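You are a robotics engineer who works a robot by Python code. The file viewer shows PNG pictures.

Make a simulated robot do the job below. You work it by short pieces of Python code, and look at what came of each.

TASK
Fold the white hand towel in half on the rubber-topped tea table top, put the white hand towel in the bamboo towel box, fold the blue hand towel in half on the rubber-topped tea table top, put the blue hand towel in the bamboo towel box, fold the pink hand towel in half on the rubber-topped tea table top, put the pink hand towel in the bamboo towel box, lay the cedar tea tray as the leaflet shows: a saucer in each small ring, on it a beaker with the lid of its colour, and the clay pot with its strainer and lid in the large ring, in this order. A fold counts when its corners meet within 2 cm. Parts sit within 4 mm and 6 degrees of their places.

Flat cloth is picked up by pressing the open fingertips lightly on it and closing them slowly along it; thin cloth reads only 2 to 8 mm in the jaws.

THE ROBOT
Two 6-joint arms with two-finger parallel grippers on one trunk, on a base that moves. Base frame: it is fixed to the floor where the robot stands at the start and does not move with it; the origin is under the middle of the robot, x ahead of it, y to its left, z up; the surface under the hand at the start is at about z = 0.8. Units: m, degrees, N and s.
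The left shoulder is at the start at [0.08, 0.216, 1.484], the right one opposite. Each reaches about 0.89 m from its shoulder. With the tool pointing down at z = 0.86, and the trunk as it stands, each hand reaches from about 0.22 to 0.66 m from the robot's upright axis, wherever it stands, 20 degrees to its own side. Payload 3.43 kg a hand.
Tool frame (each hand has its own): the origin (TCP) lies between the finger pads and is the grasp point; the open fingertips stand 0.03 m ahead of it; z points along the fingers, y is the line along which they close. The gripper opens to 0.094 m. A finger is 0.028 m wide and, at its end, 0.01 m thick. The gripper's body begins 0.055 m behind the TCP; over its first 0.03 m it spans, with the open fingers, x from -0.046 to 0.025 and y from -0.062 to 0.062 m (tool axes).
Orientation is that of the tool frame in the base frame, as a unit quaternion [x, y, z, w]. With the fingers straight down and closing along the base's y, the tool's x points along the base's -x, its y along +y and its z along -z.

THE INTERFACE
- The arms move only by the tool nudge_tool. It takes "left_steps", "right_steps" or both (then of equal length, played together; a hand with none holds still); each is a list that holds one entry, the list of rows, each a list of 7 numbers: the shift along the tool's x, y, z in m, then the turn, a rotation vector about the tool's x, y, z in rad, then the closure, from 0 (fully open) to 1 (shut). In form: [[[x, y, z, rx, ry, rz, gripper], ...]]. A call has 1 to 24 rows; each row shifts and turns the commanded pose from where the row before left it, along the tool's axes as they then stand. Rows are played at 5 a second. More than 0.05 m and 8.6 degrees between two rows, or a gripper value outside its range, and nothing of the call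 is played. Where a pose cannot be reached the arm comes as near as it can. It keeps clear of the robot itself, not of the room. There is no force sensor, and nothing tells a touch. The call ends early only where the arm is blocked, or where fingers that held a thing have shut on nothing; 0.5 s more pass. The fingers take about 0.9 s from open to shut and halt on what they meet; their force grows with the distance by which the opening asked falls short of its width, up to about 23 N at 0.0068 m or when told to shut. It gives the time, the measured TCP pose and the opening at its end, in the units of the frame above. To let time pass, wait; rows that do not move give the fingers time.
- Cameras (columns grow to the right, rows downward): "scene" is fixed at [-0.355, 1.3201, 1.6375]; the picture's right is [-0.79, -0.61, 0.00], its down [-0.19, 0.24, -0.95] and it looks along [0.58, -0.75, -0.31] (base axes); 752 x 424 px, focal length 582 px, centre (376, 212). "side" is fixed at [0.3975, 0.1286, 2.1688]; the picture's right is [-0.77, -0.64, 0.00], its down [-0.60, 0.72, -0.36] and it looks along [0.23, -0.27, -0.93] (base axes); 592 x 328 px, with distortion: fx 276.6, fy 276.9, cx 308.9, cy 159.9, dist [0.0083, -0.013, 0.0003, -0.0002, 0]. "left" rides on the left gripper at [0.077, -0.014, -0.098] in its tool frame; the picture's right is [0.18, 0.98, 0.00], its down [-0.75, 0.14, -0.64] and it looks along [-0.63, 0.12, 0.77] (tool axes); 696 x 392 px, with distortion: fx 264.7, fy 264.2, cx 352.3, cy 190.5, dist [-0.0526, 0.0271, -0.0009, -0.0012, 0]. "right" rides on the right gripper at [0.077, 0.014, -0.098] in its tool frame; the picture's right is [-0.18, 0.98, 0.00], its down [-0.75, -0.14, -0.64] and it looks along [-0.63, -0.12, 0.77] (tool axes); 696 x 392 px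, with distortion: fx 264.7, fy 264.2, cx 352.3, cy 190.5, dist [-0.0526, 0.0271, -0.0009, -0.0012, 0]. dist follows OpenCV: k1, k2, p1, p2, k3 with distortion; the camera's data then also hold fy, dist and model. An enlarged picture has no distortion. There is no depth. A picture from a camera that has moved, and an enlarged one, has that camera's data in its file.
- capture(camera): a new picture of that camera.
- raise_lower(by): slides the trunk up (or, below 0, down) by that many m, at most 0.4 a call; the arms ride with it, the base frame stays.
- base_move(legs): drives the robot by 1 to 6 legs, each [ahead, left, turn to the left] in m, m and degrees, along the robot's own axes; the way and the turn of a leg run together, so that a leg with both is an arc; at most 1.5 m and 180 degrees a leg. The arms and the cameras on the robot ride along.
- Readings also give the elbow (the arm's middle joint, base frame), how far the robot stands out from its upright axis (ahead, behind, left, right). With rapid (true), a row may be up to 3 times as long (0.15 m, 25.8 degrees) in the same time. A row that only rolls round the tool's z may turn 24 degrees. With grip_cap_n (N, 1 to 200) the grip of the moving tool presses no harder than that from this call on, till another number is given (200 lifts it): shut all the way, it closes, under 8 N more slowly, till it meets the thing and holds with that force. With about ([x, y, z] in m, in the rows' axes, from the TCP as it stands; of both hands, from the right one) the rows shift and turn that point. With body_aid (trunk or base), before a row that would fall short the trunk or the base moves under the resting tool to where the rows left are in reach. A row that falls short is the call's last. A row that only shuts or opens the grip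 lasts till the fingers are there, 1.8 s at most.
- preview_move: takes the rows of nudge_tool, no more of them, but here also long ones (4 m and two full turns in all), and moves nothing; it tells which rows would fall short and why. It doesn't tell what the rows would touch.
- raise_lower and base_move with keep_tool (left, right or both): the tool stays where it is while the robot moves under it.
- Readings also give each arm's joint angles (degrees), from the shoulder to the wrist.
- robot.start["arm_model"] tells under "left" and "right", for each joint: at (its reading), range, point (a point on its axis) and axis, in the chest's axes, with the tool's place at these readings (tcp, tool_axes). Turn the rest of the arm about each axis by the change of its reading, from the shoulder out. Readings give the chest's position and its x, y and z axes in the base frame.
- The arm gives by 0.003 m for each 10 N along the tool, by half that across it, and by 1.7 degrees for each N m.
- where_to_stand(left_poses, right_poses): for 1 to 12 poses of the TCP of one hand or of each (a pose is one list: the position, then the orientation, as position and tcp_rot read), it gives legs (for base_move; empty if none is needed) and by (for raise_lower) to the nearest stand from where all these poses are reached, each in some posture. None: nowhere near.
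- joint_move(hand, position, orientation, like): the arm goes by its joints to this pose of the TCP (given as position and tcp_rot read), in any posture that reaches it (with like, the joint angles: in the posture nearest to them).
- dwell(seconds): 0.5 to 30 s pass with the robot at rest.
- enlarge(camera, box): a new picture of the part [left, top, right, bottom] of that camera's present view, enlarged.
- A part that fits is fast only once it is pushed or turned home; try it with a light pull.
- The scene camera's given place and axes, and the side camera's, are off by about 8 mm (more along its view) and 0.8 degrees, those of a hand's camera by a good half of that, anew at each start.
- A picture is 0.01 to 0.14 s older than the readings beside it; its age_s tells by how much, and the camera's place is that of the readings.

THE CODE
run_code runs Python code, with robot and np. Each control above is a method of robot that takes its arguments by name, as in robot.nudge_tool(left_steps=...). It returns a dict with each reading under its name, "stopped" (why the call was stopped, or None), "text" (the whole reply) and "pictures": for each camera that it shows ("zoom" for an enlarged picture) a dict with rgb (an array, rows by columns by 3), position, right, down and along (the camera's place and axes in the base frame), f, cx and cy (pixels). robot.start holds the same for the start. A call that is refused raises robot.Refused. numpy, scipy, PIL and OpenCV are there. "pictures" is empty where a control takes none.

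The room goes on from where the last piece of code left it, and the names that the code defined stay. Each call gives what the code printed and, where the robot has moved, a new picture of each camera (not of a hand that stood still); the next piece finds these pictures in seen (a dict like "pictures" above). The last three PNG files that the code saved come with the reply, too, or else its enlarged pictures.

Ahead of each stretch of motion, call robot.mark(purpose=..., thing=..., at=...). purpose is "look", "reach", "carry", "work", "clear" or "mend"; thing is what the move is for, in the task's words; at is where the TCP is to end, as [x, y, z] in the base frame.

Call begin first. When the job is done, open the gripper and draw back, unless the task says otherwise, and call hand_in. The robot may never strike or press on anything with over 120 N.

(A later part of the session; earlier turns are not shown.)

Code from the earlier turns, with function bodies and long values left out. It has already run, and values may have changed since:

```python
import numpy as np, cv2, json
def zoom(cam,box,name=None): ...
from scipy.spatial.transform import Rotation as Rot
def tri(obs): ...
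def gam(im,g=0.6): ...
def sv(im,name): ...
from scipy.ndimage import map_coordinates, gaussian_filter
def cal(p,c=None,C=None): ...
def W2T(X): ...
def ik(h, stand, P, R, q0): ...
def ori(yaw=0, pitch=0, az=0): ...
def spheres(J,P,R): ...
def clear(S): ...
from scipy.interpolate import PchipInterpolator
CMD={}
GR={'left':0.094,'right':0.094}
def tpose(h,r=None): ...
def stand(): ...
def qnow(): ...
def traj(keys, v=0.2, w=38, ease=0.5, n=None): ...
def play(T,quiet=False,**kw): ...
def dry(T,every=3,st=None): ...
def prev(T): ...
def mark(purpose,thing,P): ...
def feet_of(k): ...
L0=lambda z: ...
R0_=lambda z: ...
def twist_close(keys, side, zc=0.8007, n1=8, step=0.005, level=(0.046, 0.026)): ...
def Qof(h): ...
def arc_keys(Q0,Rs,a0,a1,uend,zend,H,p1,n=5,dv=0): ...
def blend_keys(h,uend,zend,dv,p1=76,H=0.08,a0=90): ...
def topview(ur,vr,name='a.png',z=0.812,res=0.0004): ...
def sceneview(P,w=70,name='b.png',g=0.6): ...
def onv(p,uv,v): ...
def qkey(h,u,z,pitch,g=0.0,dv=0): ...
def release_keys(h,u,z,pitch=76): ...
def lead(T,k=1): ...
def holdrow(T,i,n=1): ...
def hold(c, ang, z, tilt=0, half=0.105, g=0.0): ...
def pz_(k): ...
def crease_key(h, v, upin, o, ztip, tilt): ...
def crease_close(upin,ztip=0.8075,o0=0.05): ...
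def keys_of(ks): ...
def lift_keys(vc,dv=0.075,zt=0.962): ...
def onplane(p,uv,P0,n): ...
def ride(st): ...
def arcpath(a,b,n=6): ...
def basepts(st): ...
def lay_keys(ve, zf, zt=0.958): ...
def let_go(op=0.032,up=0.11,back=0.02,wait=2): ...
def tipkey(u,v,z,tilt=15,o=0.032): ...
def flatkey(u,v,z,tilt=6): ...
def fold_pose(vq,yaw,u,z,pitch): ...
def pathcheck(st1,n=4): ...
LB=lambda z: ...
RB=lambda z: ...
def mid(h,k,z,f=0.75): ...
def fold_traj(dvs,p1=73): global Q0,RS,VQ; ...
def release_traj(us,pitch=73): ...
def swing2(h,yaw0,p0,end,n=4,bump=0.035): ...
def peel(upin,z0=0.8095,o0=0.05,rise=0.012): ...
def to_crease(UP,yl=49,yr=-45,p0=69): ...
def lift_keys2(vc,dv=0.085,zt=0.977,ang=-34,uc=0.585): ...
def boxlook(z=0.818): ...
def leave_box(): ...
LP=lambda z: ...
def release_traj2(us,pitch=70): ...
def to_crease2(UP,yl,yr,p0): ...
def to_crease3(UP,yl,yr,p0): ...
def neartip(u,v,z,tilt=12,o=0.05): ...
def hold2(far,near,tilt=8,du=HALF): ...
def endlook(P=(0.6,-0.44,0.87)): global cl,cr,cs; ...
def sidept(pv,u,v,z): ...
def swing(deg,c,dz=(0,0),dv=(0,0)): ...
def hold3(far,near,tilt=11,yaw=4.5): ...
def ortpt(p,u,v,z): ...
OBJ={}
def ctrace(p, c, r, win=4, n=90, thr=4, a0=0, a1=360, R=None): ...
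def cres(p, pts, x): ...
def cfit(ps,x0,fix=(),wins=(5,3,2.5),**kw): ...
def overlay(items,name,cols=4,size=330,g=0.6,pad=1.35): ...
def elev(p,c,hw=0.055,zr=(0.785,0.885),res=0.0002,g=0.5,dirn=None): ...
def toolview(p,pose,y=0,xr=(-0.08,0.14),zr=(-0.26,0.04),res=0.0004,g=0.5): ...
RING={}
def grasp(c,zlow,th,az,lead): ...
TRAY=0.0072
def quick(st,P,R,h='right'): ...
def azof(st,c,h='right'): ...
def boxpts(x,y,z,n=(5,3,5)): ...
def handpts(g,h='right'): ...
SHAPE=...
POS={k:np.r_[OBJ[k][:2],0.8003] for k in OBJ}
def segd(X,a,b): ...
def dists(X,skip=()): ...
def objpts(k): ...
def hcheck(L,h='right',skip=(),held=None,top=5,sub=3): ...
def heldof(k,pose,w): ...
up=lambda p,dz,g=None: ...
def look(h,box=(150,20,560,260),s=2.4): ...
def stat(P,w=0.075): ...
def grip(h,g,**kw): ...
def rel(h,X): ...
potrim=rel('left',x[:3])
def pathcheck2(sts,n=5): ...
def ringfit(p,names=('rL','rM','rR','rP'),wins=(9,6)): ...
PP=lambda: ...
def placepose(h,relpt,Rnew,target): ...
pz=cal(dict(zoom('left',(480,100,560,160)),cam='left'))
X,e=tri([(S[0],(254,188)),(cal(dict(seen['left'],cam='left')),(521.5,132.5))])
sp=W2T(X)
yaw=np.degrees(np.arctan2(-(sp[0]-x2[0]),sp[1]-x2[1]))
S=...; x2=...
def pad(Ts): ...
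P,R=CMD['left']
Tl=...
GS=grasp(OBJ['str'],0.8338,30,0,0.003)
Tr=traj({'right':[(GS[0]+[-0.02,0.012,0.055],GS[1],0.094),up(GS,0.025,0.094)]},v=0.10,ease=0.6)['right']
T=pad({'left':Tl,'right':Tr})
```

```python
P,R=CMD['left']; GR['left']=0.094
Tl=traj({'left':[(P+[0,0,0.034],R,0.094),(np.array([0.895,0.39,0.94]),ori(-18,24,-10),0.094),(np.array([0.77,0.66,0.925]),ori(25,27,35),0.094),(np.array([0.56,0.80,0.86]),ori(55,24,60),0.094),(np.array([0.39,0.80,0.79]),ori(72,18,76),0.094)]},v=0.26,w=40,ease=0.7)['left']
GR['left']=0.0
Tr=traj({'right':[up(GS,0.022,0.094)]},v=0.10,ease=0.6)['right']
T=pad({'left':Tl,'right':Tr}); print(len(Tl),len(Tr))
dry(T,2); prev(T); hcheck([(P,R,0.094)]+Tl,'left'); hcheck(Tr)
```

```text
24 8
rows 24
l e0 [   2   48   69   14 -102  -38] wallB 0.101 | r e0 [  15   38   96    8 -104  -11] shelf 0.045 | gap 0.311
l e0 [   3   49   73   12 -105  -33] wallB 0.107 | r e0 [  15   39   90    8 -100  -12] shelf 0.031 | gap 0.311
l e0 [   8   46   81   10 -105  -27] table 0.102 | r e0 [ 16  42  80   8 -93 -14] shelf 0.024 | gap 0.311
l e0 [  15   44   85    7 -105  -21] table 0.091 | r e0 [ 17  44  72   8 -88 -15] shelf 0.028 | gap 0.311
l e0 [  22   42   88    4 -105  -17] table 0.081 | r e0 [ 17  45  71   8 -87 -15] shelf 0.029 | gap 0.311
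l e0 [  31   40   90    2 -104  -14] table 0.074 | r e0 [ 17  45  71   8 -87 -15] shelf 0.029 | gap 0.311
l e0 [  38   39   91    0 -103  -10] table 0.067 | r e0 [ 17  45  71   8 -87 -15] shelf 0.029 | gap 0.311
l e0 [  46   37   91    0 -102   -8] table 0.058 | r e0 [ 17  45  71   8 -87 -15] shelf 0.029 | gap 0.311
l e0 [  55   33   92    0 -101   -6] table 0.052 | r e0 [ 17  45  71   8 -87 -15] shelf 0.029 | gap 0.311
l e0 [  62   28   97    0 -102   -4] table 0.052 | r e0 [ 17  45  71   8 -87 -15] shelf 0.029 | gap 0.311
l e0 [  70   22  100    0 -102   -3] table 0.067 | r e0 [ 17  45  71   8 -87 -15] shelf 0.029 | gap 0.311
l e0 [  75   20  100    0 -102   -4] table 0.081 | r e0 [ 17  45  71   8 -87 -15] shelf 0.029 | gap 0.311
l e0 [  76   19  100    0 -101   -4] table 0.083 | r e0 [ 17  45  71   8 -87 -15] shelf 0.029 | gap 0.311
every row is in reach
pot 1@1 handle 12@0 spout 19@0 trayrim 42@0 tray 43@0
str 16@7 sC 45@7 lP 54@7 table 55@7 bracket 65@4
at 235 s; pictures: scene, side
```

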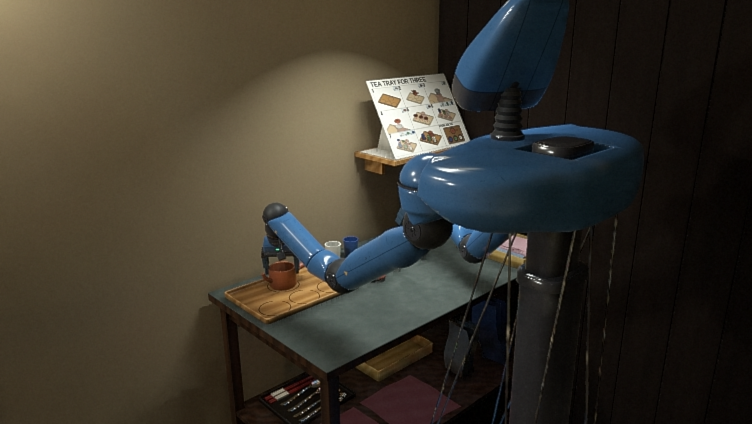

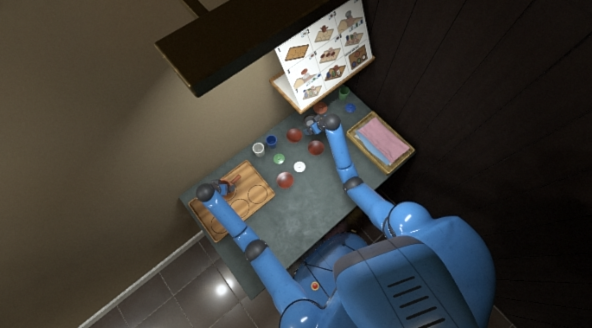

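```python
def flow(h,keys,v=0.243,a=0.45,an=0.35,w=41,aend=None,start=None):
    # smooth path through keys [(P,R,opening)], timed by speed and acceleration limits
    K=[start or (CMD[h][0],CMD[h][1],GR[h])]+[(np.array(k[0],float),k[1],k[2]) for k in keys]
    d=[max(np.linalg.norm(K[i+1][0]-K[i][0]),np.degrees((K[i+1][1]*K[i][1].inv()).magnitude())/w*v,1e-4) for i in range(len(K)-1)]
    t=np.r_[0,np.cumsum(d)]; s=np.linspace(0,t[-1],600); ds=s[1]
    fP=PchipInterpolator(t,np.array([k[0] for k in K])); rv=np.array([(k[1]*K[0][1].inv()).as_rotvec() for k in K]); fR=PchipInterpolator(t,rv)
    P=fP(s); RV=fR(s); RR=Rot.from_rotvec(RV); dl=np.linalg.norm(np.diff(P,axis=0),axis=1)+1e-9; da=np.degrees((RR[1:]*RR[:-1].inv()).magnitude())
    dl=np.maximum(dl,da/w*v); tg=np.diff(P,axis=0)/dl[:,None]; kap=np.r_[0,np.linalg.norm(np.diff(tg,axis=0),axis=1)]/dl
    vl=np.minimum(v,np.sqrt(an/np.maximum(gaussian_filter(kap,0.012/ds),1e-6))); vl[0]=vl[-1]=0.012
    for i in range(1,len(vl)): vl[i]=min(vl[i],np.sqrt(vl[i-1]**2+2*a*dl[i]))
    for i in range(len(vl)-2,-1,-1): vl[i]=min(vl[i],np.sqrt(vl[i+1]**2+2*(aend or a)*dl[i]))
    tt=np.r_[0,np.cumsum(dl/vl)]; N=int(np.ceil(tt[-1]/0.2)); si=np.interp(np.arange(1,N+1)/N*tt[-1],tt,s); si[-1]=t[-1]
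    return [(fP(x),Rot.from_rotvec(fR(x))*K[0][1],float(np.interp(x,t,[k[2] for k in K]))) for x in si]
P,R=CMD['left']
Tl=flow('left',[(P+[0,0,0.036],R,0.094),(np.array([0.895,0.39,0.945]),ori(-18,24,-10),0.094),(np.array([0.76,0.65,0.925]),ori(25,27,35),0.094),(np.array([0.57,0.78,0.865]),ori(55,24,60),0.094),(np.array([0.42,0.79,0.80]),ori(70,19,74),0.094)],start=(P,R,0.094))
Tr=flow('right',[up(GS,0.022,0.094)],v=0.12)
T=pad({'left':Tl,'right':Tr}); print(len(Tl),len(Tr),[((k[0]-P)*1000).round(0).tolist() for k in Tl[:5]])
hcheck([(P,R,0.094)]+Tl,'left'); prev(T)
if len(Tl)<=24:
    mark('clear','clay pot',Tl[-1][0])
    grip('left',0.094,quiet=True)
    r=play(T)
    S=stat((*RING['rP'],0.85)); x2,inl=cfit(S,np.r_[RING['rP'],0.873,0.0441],wins=(5,3,2)); print('pot',x2.round(4),((x2[:2]-RING['rP'])*1000).round(1),[len(i) for i in inl])
    pr=look('right'); x,inl=cfit([pr],OBJ['str'],fix=(2,3),wins=(7,4,2.5)); print('strainer',x.round(4),((x-OBJ['str'])*1000).round(1),len(inl[0]))
    xi,inl=cfit([pr],np.r_[OBJ['str'][:3],0.0329],fix=(2,3),wins=(7,4,2.5)); print('strainer',xi.round(4),((xi-OBJ['str'])*1000).round(1),len(inl[0]))
    overlay([(S[0],[x2],None),(S[1],[x2],None),(pr,[x,xi],None)],'a.png',cols=3,size=520,pad=2)
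```

```text
23 6 [[0.0, 0.0, 4.0], [0.0, 0.0, 24.0], [-0.0, 2.0, 41.0], [-2.0, 17.0, 49.0], [-6.0, 46.0, 56.0]]
pot 1@1 handle 12@0 spout 19@0 trayrim 42@0 tray 43@0
every row is in reach
left at [0.4213 0.7915 0.7999] err mm [ 1.3  1.5 -0.1] deg [ 0.3 -0.2 -0.3] open 0.094 q [72.3, 19.1, 0.0, 102.0, -0.5, -101.8, -2.6]
right at [ 0.925  -0.2989  0.8884] err mm [-0.6 -0.3 -0.4] deg [ 0.2  0.1 -0.2] open 0.0914 q [16.9, 44.8, 0.0, 71.2, 8.5, -87.3, -15.0]
stand [ 0.1857  0.0876 -0.1333  1.1913] t 240.8
pot [0.9185 0.2765 0.8733 0.044 ] [-0.2  0.2] [89, 83]
strainer [ 0.9316 -0.298   0.8406  0.043 ] [0.1 0.7 0.  0. ] 62
strainer [ 0.9315 -0.2979  0.8406  0.0329] [  0.    0.8   0.  -10.1] 86
at 241 s; pictures: scene, right, left, side, a.png
```

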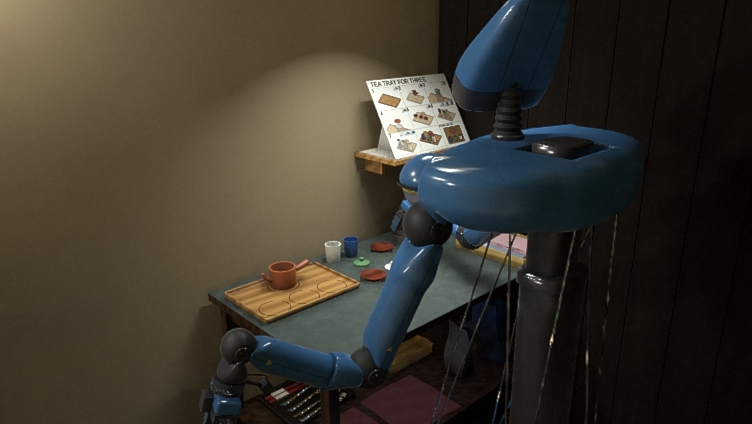

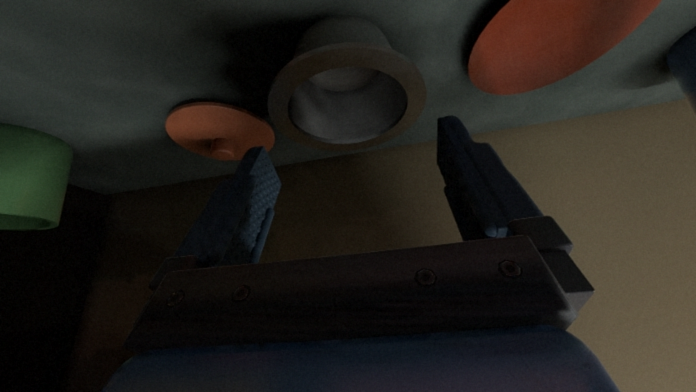

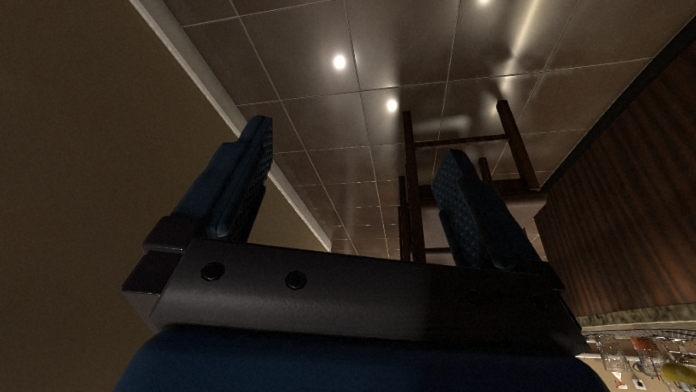

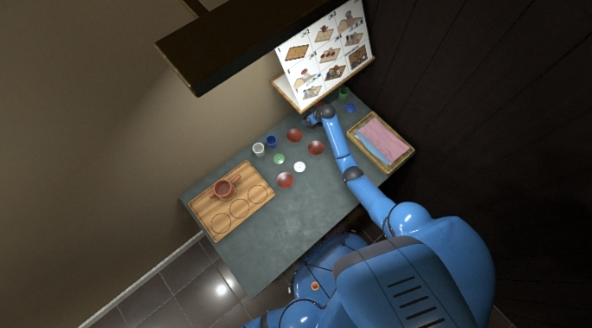

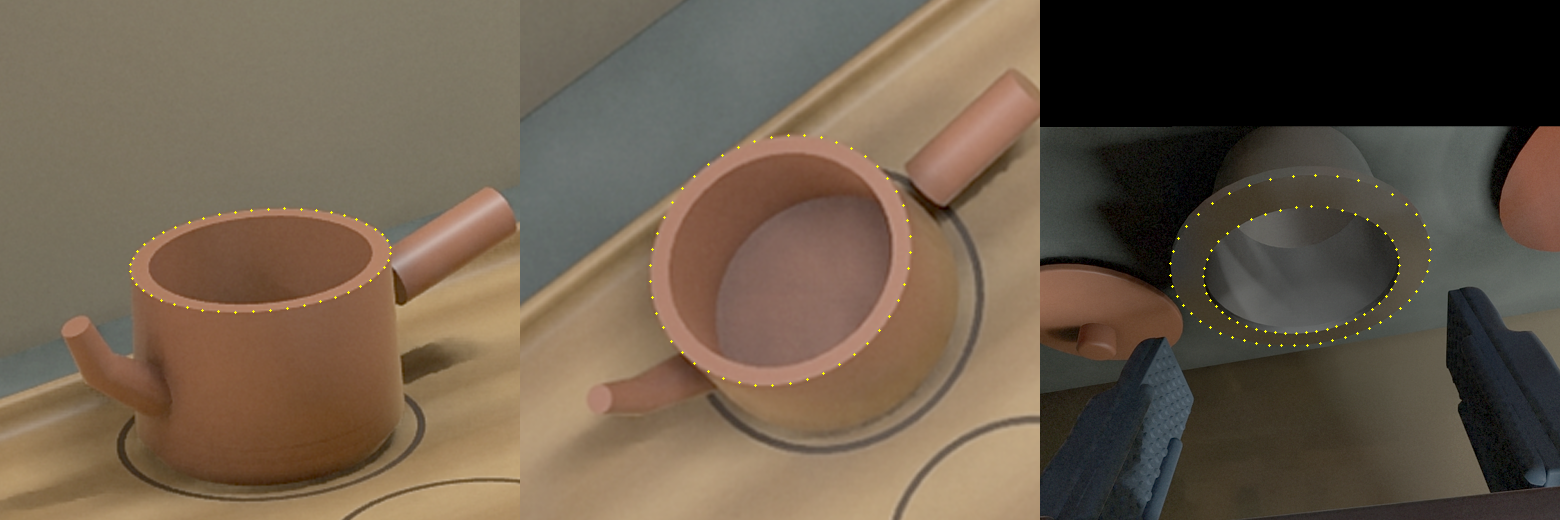

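```python
POS['pot'][:2]=x2[:2]; POTRIM=x2[:3].copy()
def err(h='right'): return tpose(h)[0]-CMD[h][0]
def goto(Pt,R,g,h='right',v=0.07,comp=True,**kw):
    # straight, short and slow; allows for the standing error of the arm
    Pc=np.array(Pt)-(err(h) if comp else 0); return play({h:flow(h,[(Pc,R,g)],v=v,a=0.25,aend=0.12)},**kw)
GS=grasp(xi[:2],0.8338,30,0,0.003)
mark('reach','strainer',GS[0])
r=goto(*GS,0.094)
r=grip('right',0.0,grip_cap_n=13)
pr=look('right'); x,inl=cfit([pr],xi,fix=(2,3),wins=(7,4,2.5)); print('strainer',x.round(4),((x-xi)*1000).round(1),len(inl[0]))
strrim=rel('right',x[:3]); HELD=heldof('str',tpose('right'),r['right_opening'])
overlay([(pr,[x,np.r_[x[:3],0.043]],None)],'a.png',cols=1,size=800,pad=1.5,g=0.45)
```

```text
right at [ 0.9251 -0.298   0.8667] err mm [-1.1 -0.3 -0.5] deg [ 0.2  0.1 -0.2] open 0.0914 q [16.8, 43.5, 0.0, 69.5, 8.5, -84.4, -15.4]
stand [ 0.1857  0.0877 -0.1277  1.1913] t 242.1
right at [ 0.9257 -0.2979  0.8669] err mm [-0.5 -0.2 -0.3] deg [ 0.2  0.1 -0.2] open 0.0852 q [16.8, 43.7, 0.0, 69.3, 8.4, -84.3, -15.4]
stand [ 0.1856  0.0877 -0.1277  1.1913] t 243.1
strainer [ 0.9315 -0.298   0.8406  0.0329] [ 0.  -0.1  0.   0. ] 82
at 243 s; pictures: scene, right, side, a.png
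```

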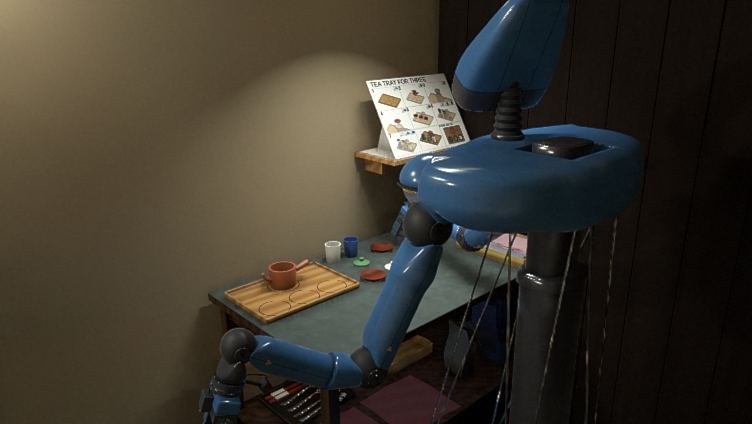

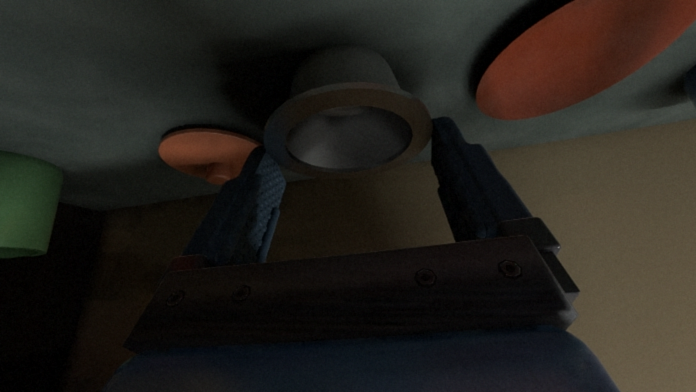

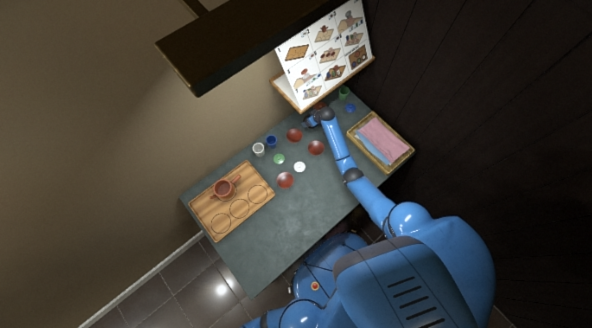

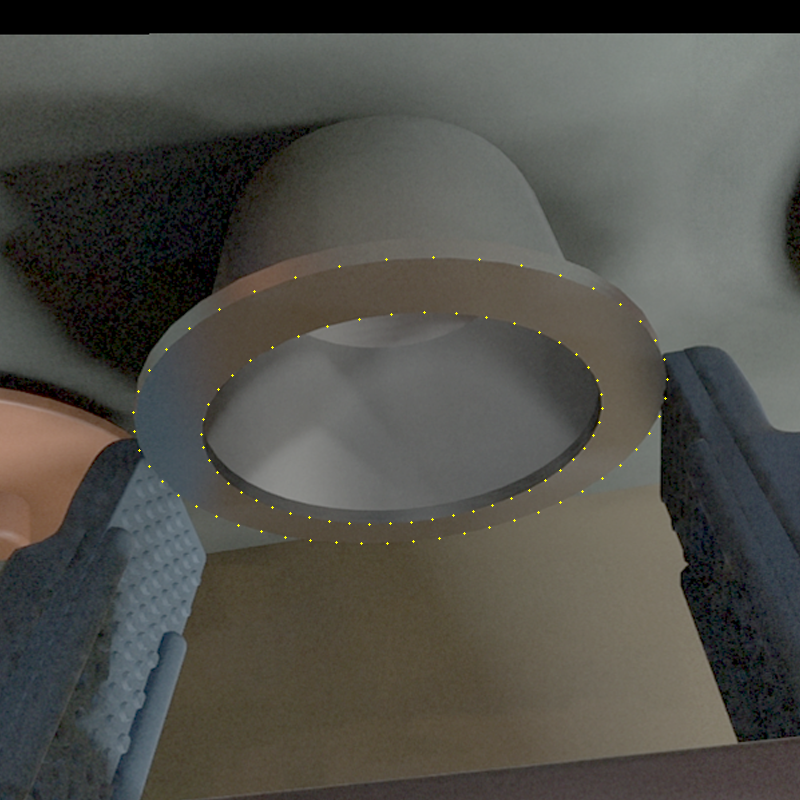

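```python
def turned(az0,az1,R=None): return Rot.from_euler('z',az1-az0,degrees=True)*(R or CMD['right'][1])
def atpt(relpt,X,R): return np.array(X)-R.apply(relpt)
def adry(L,every=2):
    # reach, wrist and clearance of the right arm, the worst over the path
    q=qnow()['right']; st=stand(); W=[]
    for i in sorted(set(list(range(0,len(L),every))+[len(L)-1])):
        q,e,J=ik('right',st,L[i][0],L[i][1],q); Sp=spheres(J,L[i][0],L[i][1]); c=clear(Sp); W.append((e,q[3],abs(q[5]),c['shelf'],c['table'],c['box'],c['wallR'],min(np.hypot(Sp[:,0]-c_[0],Sp[:,1]-c_[1])[j]*0+np.linalg.norm([max(0,np.hypot(Sp[j,0]-c_[0],Sp[j,1]-c_[1])-0.045),max(0,Sp[j,2]-c_[2]-SHAPE[k][-1][2])])-Sp[j,3] for k,c_ in POS.items() for j in range(14))))
    W=np.array(W); print('rows %d ik %.1f elbow min %.0f wrist max %.0f shelf %.3f table %.3f box %.3f wall %.3f parts %.3f'%(len(L),W[:,0].max()*1000,W[:,1].min(),W[:,2].max(),*W[:,3:].min(0)))
P,R=CMD['right']; R1=turned(0,30); Ph=atpt(strrim,POTRIM+[0,0,0.04+0.008],R1)
L=flow('right',[(P+[0,0,0.018],R,0),((0.895,-0.22,0.908),turned(0,4),0),((0.865,-0.02,0.948),turned(0,14),0),((0.885,0.17,0.972),turned(0,25),0),(Ph+[-0.003,-0.008,0.014],R1,0),(Ph,R1,0)],v=0.22,a=0.35,an=0.3,aend=0.25)
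adry(L); hcheck(L,held=HELD); prev({'right':L}); print(Ph)
```

```text
rows 20 ik 0.0 elbow min 40 wrist max 104 shelf 0.025 table 0.060 box 0.111 wall 0.272 parts 0.158
load:pot 8@19 load:sC 21@4 load:handle 24@19 sC 32@0 load:sB 35@5
every row is in reach
[0.9133 0.2737 0.9475]
at 243 s; pictures: scene, side
```

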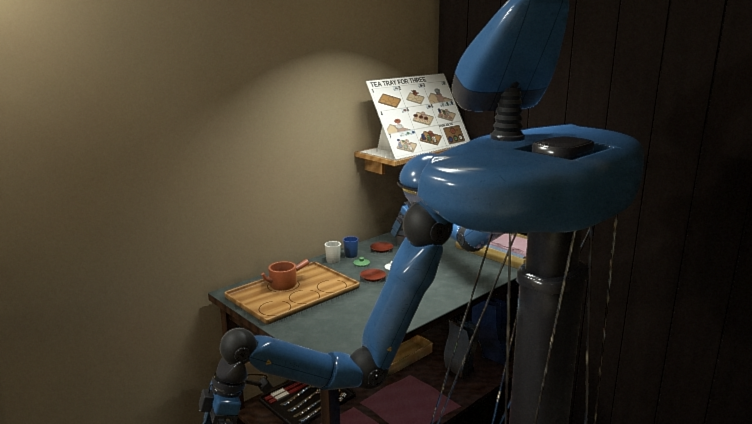

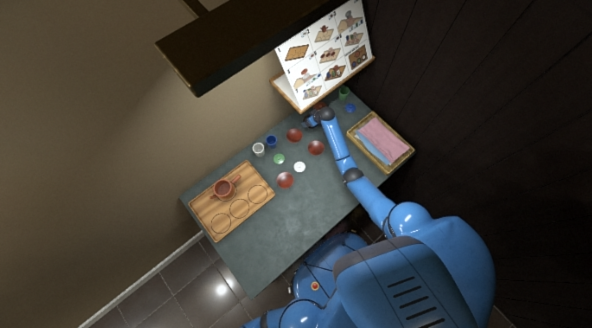

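```python
mark('carry','strainer',Ph-[0,0,0.04])
r=play({'right':L})
def inhand(relpt,rad,h='right',p=None,free_z=False,wins=(7,4,2.5)):
    P,R=tpose(h); x0=np.r_[P+R.apply(relpt),rad]; x,inl=cfit([p],x0,fix=(3,) if free_z else (2,3),wins=wins); print('in hand',x.round(4),((x-x0)*1000).round(1)[:3],len(inl[0])); return x
pr=look('right',(150,0,560,240)); x=inhand(strrim,0.0329,p=pr)
xp,inl=cfit([pr],np.r_[POTRIM,0.0441],fix=(2,3),wins=(7,4,2.5)); print('pot by hand cam',((xp[:3]-POTRIM)*1000).round(1),len(inl[0]))
S=stat(x[:3]-[0,0,0.03]); x2,inl=cfit(S,x,fix=(3,),wins=(5,3,2)); print('static',x2.round(4),((x2[:3]-POTRIM)*1000).round(1),[len(i) for i in inl])
overlay([(pr,[x,xp],None),(S[0],[x2,np.r_[POTRIM,0.0441]],None),(S[1],[x2],None)],'a.png',cols=3,size=520,pad=1.4)
```

```text
right at [0.9135 0.2741 0.9475] err mm [ 0.1  0.3 -0. ] deg [ 0.1 -0.   0.1] open 0.0852 q [-32.2, 65.4, 0.0, 40.5, -1.0, -75.9, 1.9]
stand [ 0.1857  0.0879 -0.1277  1.1913] t 247.5
in hand [0.9188 0.2769 0.9212 0.0329] [ 0.2 -0.   0. ] 80
pot by hand cam [-0.6  1.4  0. ] 49
static [0.9183 0.277  0.9215 0.0329] [-0.2  0.4 48.2] [44, 29]
at 248 s; pictures: scene, right, side, a.png
```

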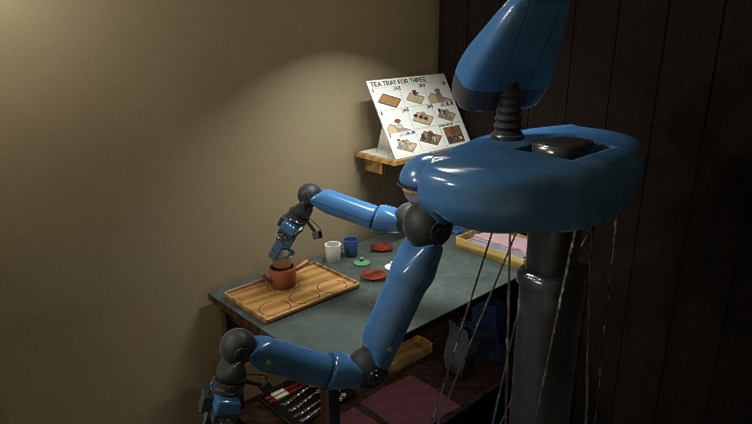

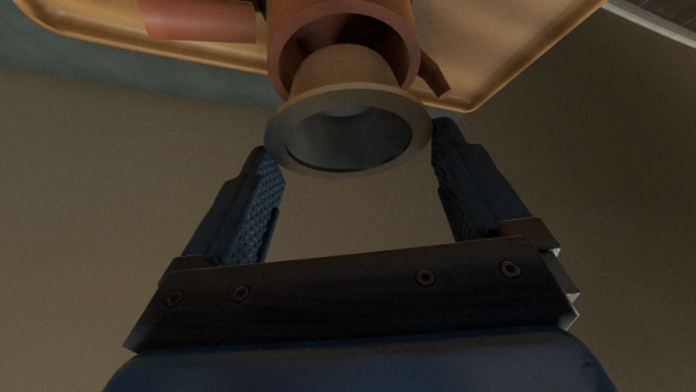

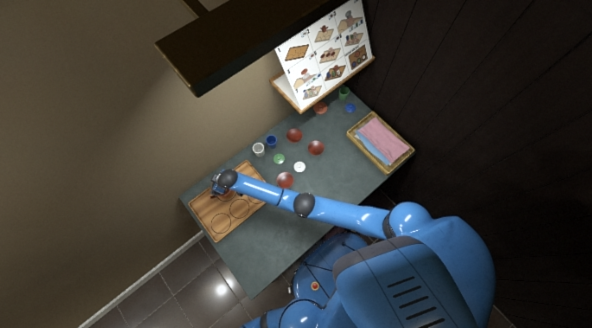

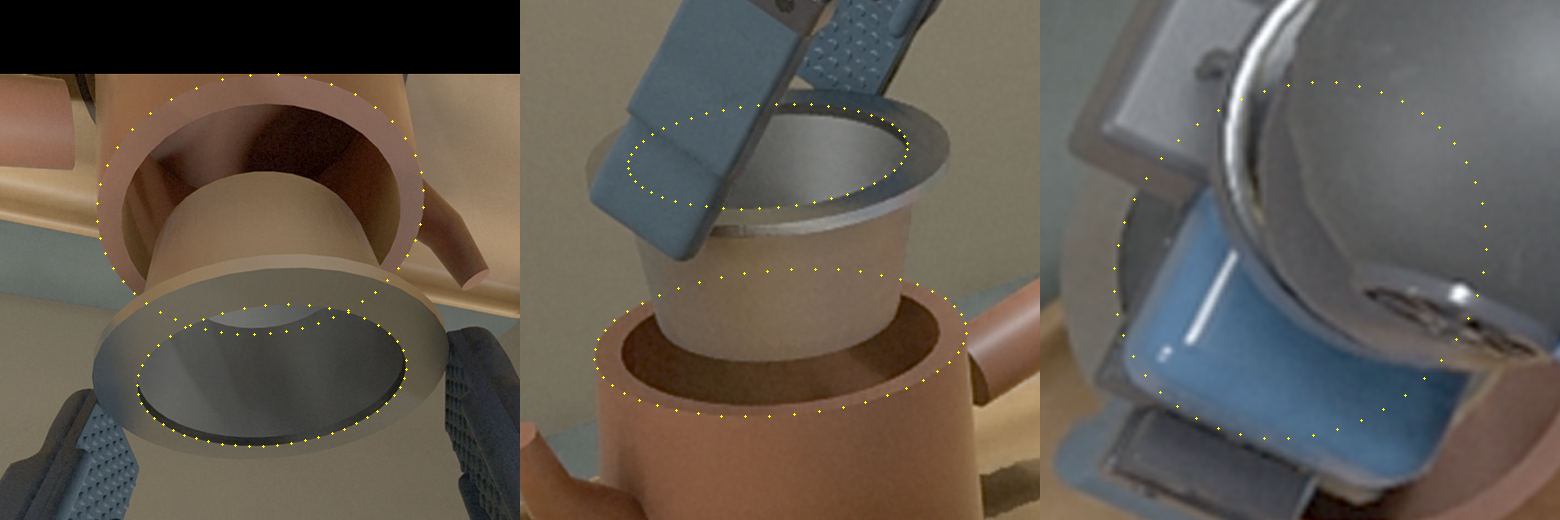

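```python
P,R=tpose('right'); Pt=P+[-0.0002,0.0002,-0.0418]
r=goto(Pt,CMD['right'][1],0.0,v=0.06)
S=stat(POTRIM); sv(gam(S[0]['rgb'],0.6),'b.png')
if err()[2]<0.002:
    r=grip('right',0.094)
S=stat(POTRIM); x2,inl=cfit(S,np.r_[POTRIM[:2],0.8763,0.0329],fix=(3,),wins=(5,3,2)); print('static',x2.round(4),((x2[:3]-POTRIM)*1000).round(1),[len(i) for i in inl])
pr=look('right',(150,0,560,240)); xs,inl=cfit([pr],x2,fix=(2,3),wins=(7,4,2.5)); print(xs.round(4))
overlay([(pr,[xs],None),(S[0],[x2],None)],'a.png',cols=2,size=700,pad=1.9)
```

```text
right at [0.9131 0.274  0.9071] err mm [-0.1  0.1  1.4] deg [0.2 0.  0.1] open 0.0852 q [-32.2, 63.6, 0.0, 36.9, -1.0, -70.4, 2.0]
stand [ 0.1854  0.0876 -0.1333  1.1913] t 248.9
right at [0.9128 0.274  0.9054] err mm [-0.4  0.  -0.3] deg [ 0.1 -0.   0.1] open 0.094 q [-32.2, 63.4, 0.0, 36.9, -0.9, -70.4, 2.0]
stand [ 0.1856  0.0878 -0.122   1.1912] t 250.0
static [0.9173 0.2767 0.8774 0.0329] [-1.2  0.1  4.1] [52, 27]
[0.9174 0.2753 0.8774 0.0329]
at 250 s; pictures: scene, right, side, b.png, a.png
```

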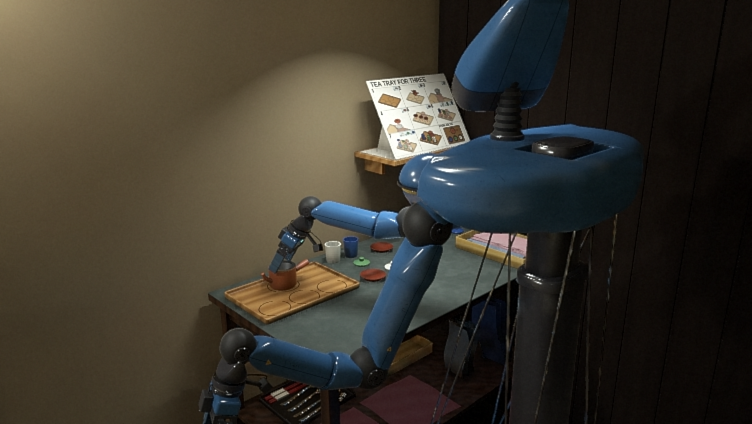

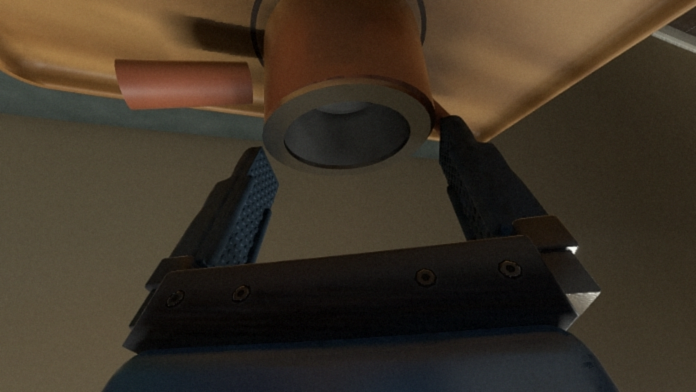

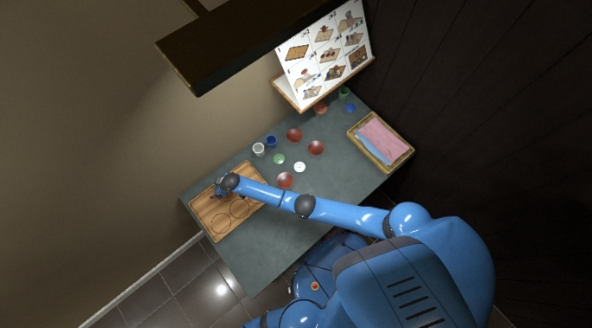

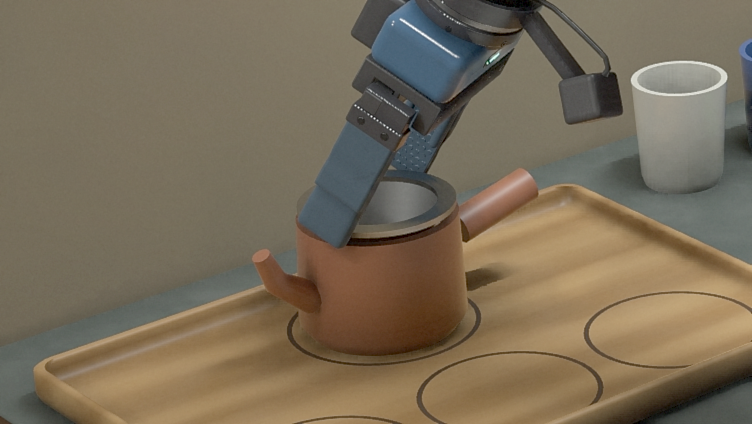

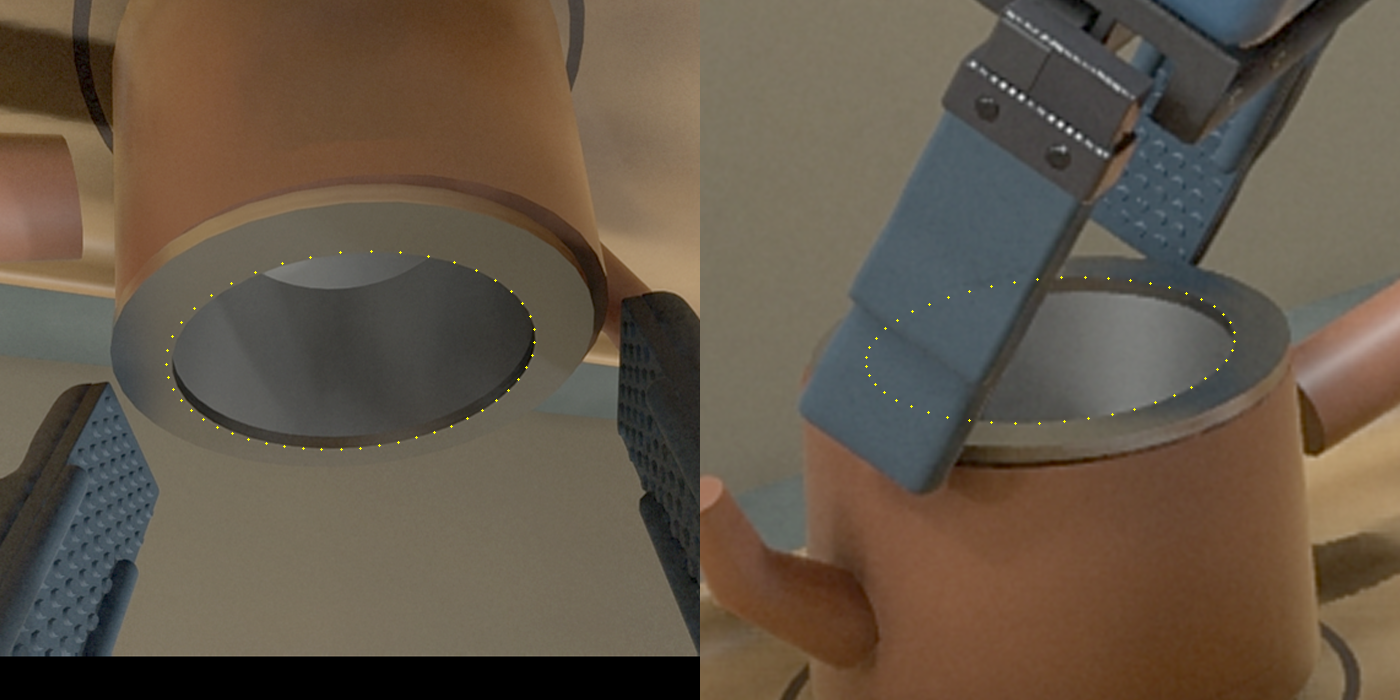

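```python
POS['str']=np.r_[x2[:2],0.8768-0.04]
GL=grasp(OBJ['lP'],0.8137,31,-20,0.005); P,R=CMD['right']
L=flow('right',[(P+[0,0,0.022],R,0.094),((0.89,0.16,0.942),ori(23,30,23),0.085),((0.875,-0.04,0.928),ori(8,30,8),0.06),((0.91,-0.26,0.895),ori(-10,31,-10),0.04),(GL[0]+[-0.006,0.012,0.028],GL[1],0.036),up(GL,0.018,0.036)],a=0.4,aend=0.3)
adry(L); hcheck(L); prev({'right':L}); hcheck([up(GL,d,0.036) for d in(0.018,0)]); adry([up(GL,0,0.036)])
```

```text
rows 21 ik 0.0 elbow min 37 wrist max 101 shelf 0.030 table 0.058 box 0.098 wall 0.179 parts 0.158
str 4@0 pot 5@0 lP 12@20 spout 21@0 handle 26@0
every row is in reach
lP 3@1 table 13@1 wallB 53@0 bG 78@1 sB 94@1
rows 1 ik 0.0 elbow min 35 wrist max 63 shelf 0.070 table 0.067 box 0.089 wall 0.179 parts 0.161
at 250 s; pictures: scene, side
```

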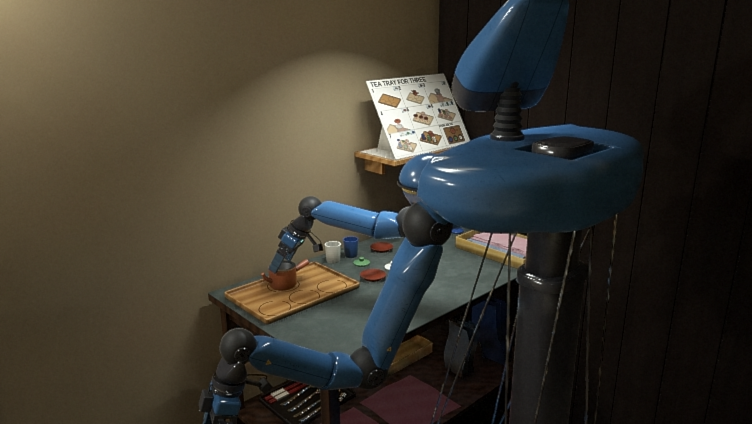

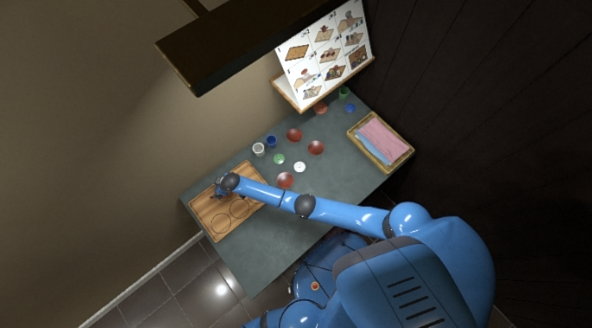

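```python
mark('reach','lid of the clay pot',GL[0])
r=play({'right':L})
S=stat(POTRIM); xs,inl=cfit(S,np.r_[POTRIM[:2],0.8768,0.0329],wins=(5,3,2)); print('strainer',xs.round(4),((xs[:2]-RING['rP'])*1000).round(1),[len(i) for i in inl])
xo,inl=cfit(S,np.r_[xs[:3],0.043],wins=(3,2)); print('flange',xo.round(4),[len(i) for i in inl])
pr=look('right',(220,40,480,200),3.5); x,inl=cfit([pr],OBJ['lP'],fix=(2,3),wins=(9,5,3)); print('lid',x.round(4),((x-OBJ['lP'])*1000).round(1),len(inl[0]))
xk,inl=cfit([pr],np.r_[x[:2],0.8237,0.0085],fix=(2,),wins=(7,4,3)); print('knob',xk.round(4),len(inl[0]))
overlay([(S[0],[xs,xo],None),(S[1],[xs,xo],None),(pr,[x,xk],None)],'a.png',cols=3,size=520,pad=1.4,g=0.5)
sv(gam(pr['rgb'],0.4),'b.png')
```

```text
right at [ 0.9659 -0.4049  0.8638] err mm [-1.4 -0.6 -0.8] deg [0.1 0.2 0. ] open 0.036 q [21.7, 58.6, 0.0, 39.1, 1.1, -66.9, -1.9]
stand [ 0.1857  0.0876 -0.1277  1.1913] t 254.6
strainer [0.9191 0.2754 0.8764 0.0327] [ 0.4 -0.9] [82, 55]
flange [0.9195 0.2751 0.8762 0.0429] [73, 74]
lid [ 0.9761 -0.4065  0.8082  0.0401] [0.8 0.7 0.  0. ] 57
knob [ 0.9771 -0.4069  0.8237  0.0087] 56
at 255 s; pictures: scene, right, side, a.png, b.png
```

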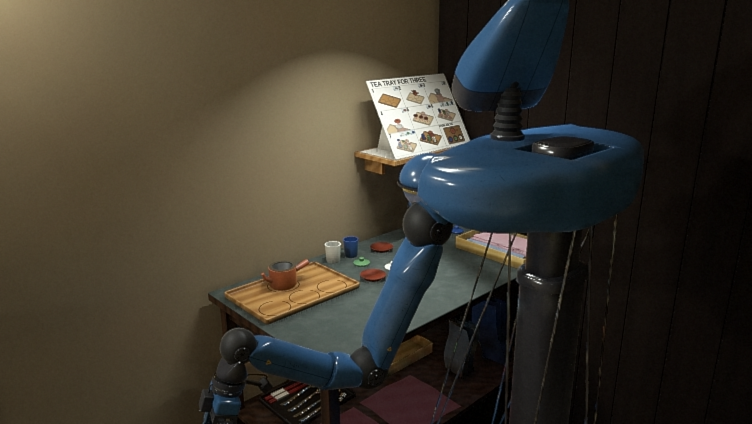

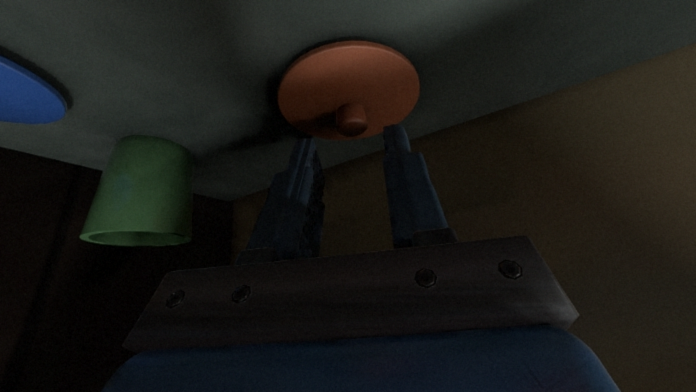

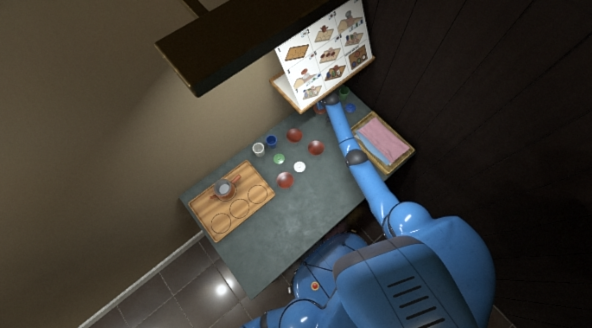

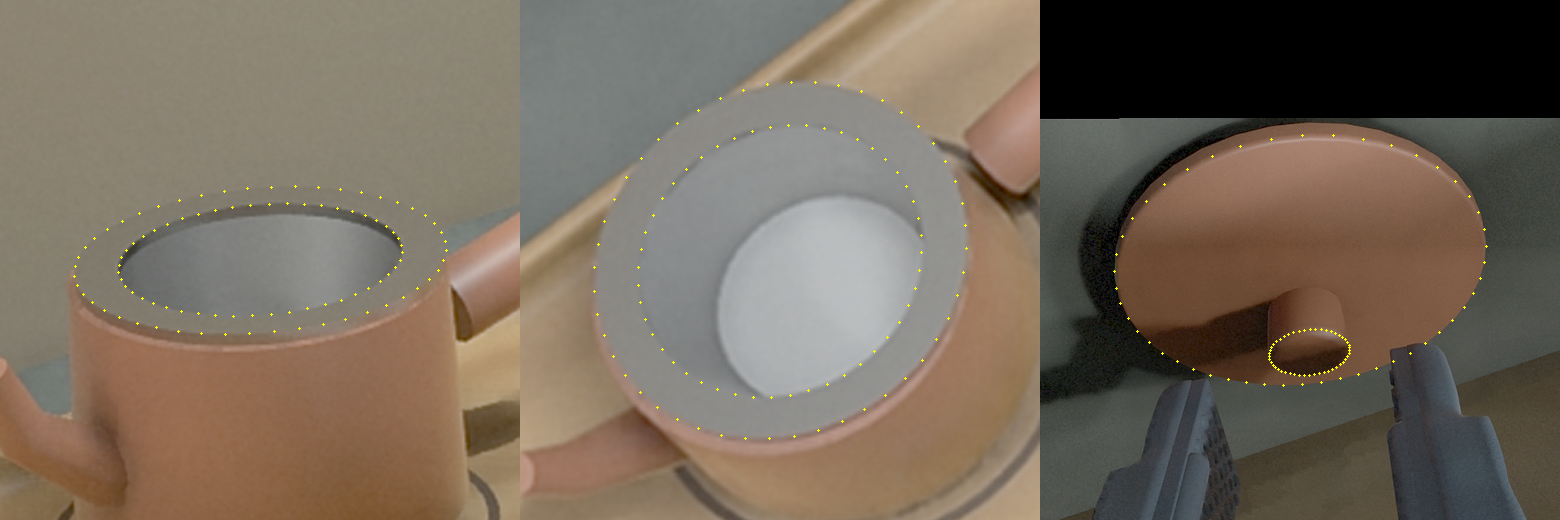

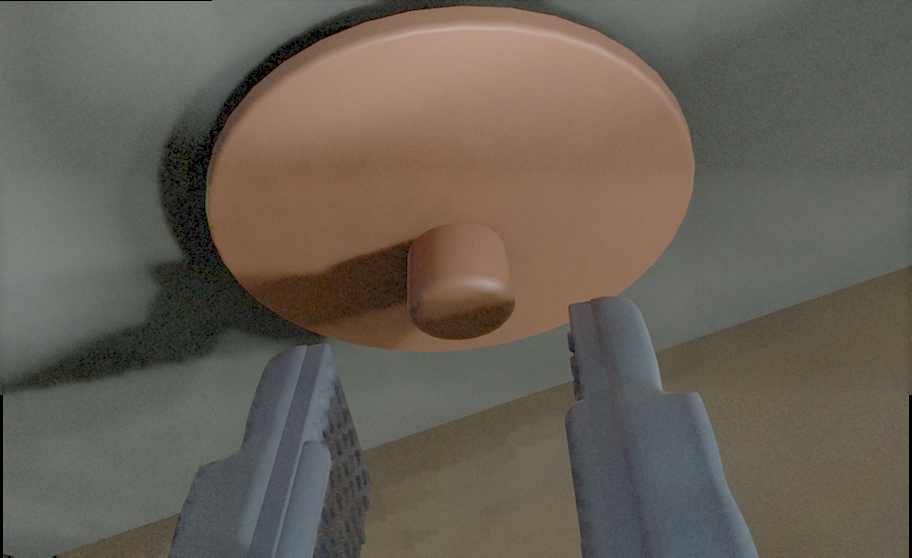

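```python
STR=np.r_[(xs[:2]+xo[:2])/2,0.8763]; POS['str']=np.r_[STR[:2],STR[2]-0.04]
GL=grasp((0.9763,-0.4066),0.8141,31,-20,0.0055)
r=goto(*GL,0.036)
r=grip('right',0.0,grip_cap_n=16)
pr=look('right',(220,40,480,220),3.5); x,inl=cfit([pr],x,fix=(2,3),wins=(7,5,3)); print('lid',x.round(4),len(inl[0]))
lidrim=rel('right',x[:3]); POS['lP'][:2]=x[:2]; HELD=heldof('lP',tpose('right'),r['right_opening'])
overlay([(pr,[x],None)],'a.png',cols=1,size=800,pad=1.3,g=0.45)
```

```text
right at [ 0.9684 -0.4027  0.8472] err mm [-1.   0.2 -0.7] deg [0.2 0.1 0. ] open 0.036 q [21.4, 59.3, 0.0, 34.7, 0.9, -63.2, -1.7]
stand [ 0.1858  0.0877 -0.1277  1.1913] t 255.4
right at [ 0.9678 -0.4029  0.8472] err mm [-1.5 -0.  -0.7] deg [ 0.1  0.1 -0. ] open 0.0164 q [21.4, 59.1, 0.0, 35.1, 0.9, -63.3, -1.7]
stand [ 0.1856  0.0878 -0.1277  1.1913] t 256.6
lid [ 0.9759 -0.4061  0.8082  0.0401] 36
at 257 s; pictures: scene, right, side, a.png
```

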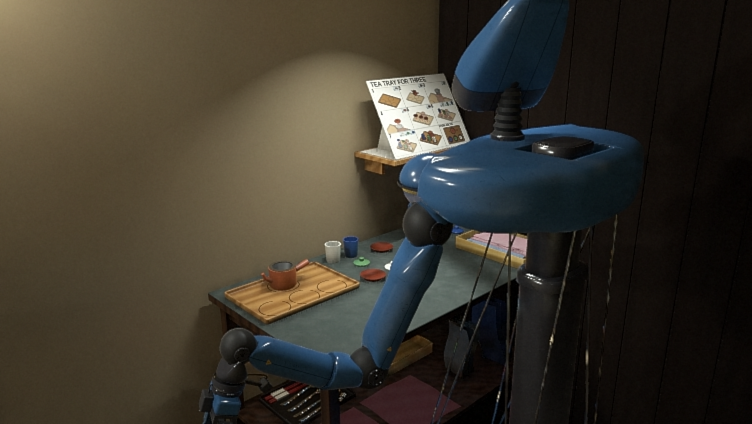

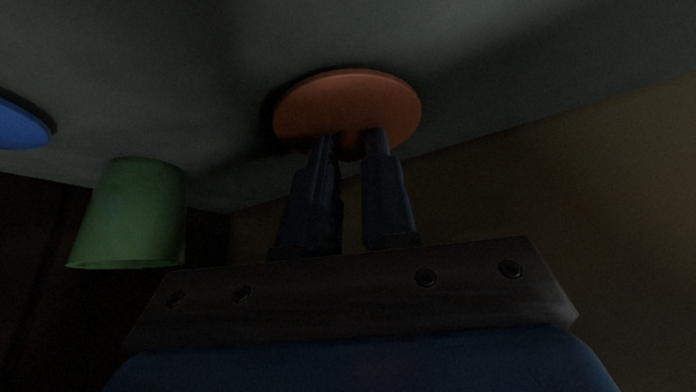

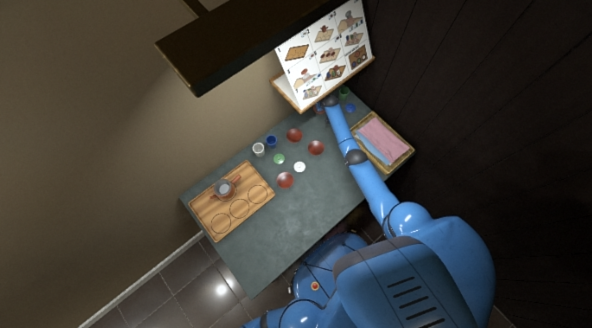

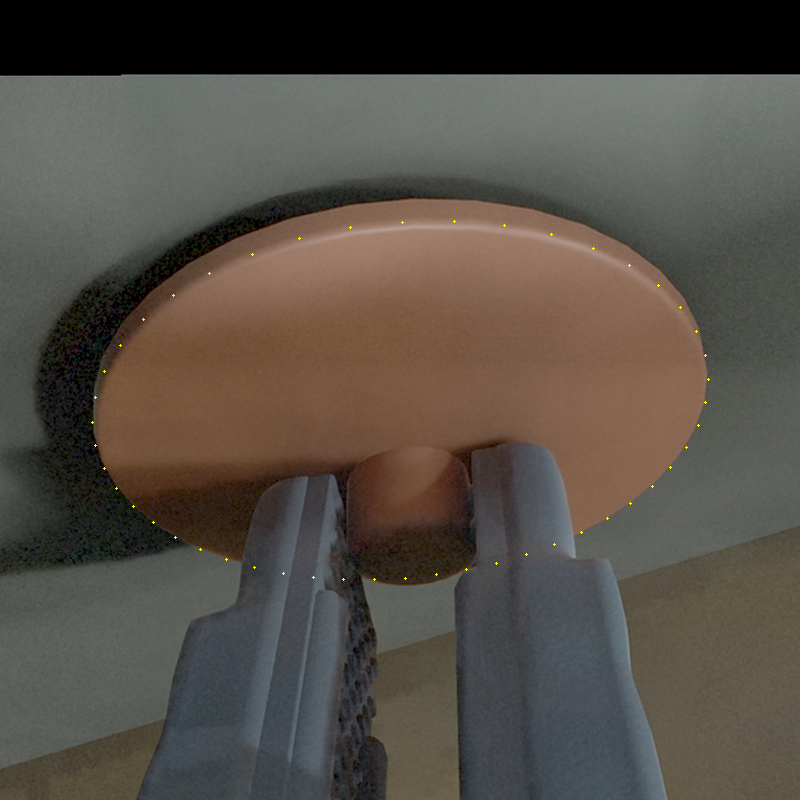

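```python
P,R=CMD['right']; R1=turned(-20,30); Ph=atpt(lidrim,np.r_[STR[:2],0.8082+0.084],R1)
L=flow('right',[(P+[-0.001,0,0.016],R,0),((0.915,-0.29,0.888),turned(-20,-10),0),((0.872,-0.04,0.925),turned(-20,9),0),((0.878,0.16,0.955),turned(-20,24),0),(Ph+[-0.003,-0.008,0.016],R1,0),(Ph,R1,0)],v=0.243,a=0.4,an=0.3,aend=0.25)
adry(L); hcheck(L,held=HELD); prev({'right':L}); print(Ph)
```

```text
rows 21 ik 0.0 elbow min 35 wrist max 100 shelf 0.035 table 0.052 box 0.094 wall 0.180 parts 0.156
load:str 8@20 load:pot 12@20 table 20@0 str 22@20 load:bB 23@10
every row is in reach
[0.9116 0.2711 0.9312]
at 257 s; pictures: scene, side
```

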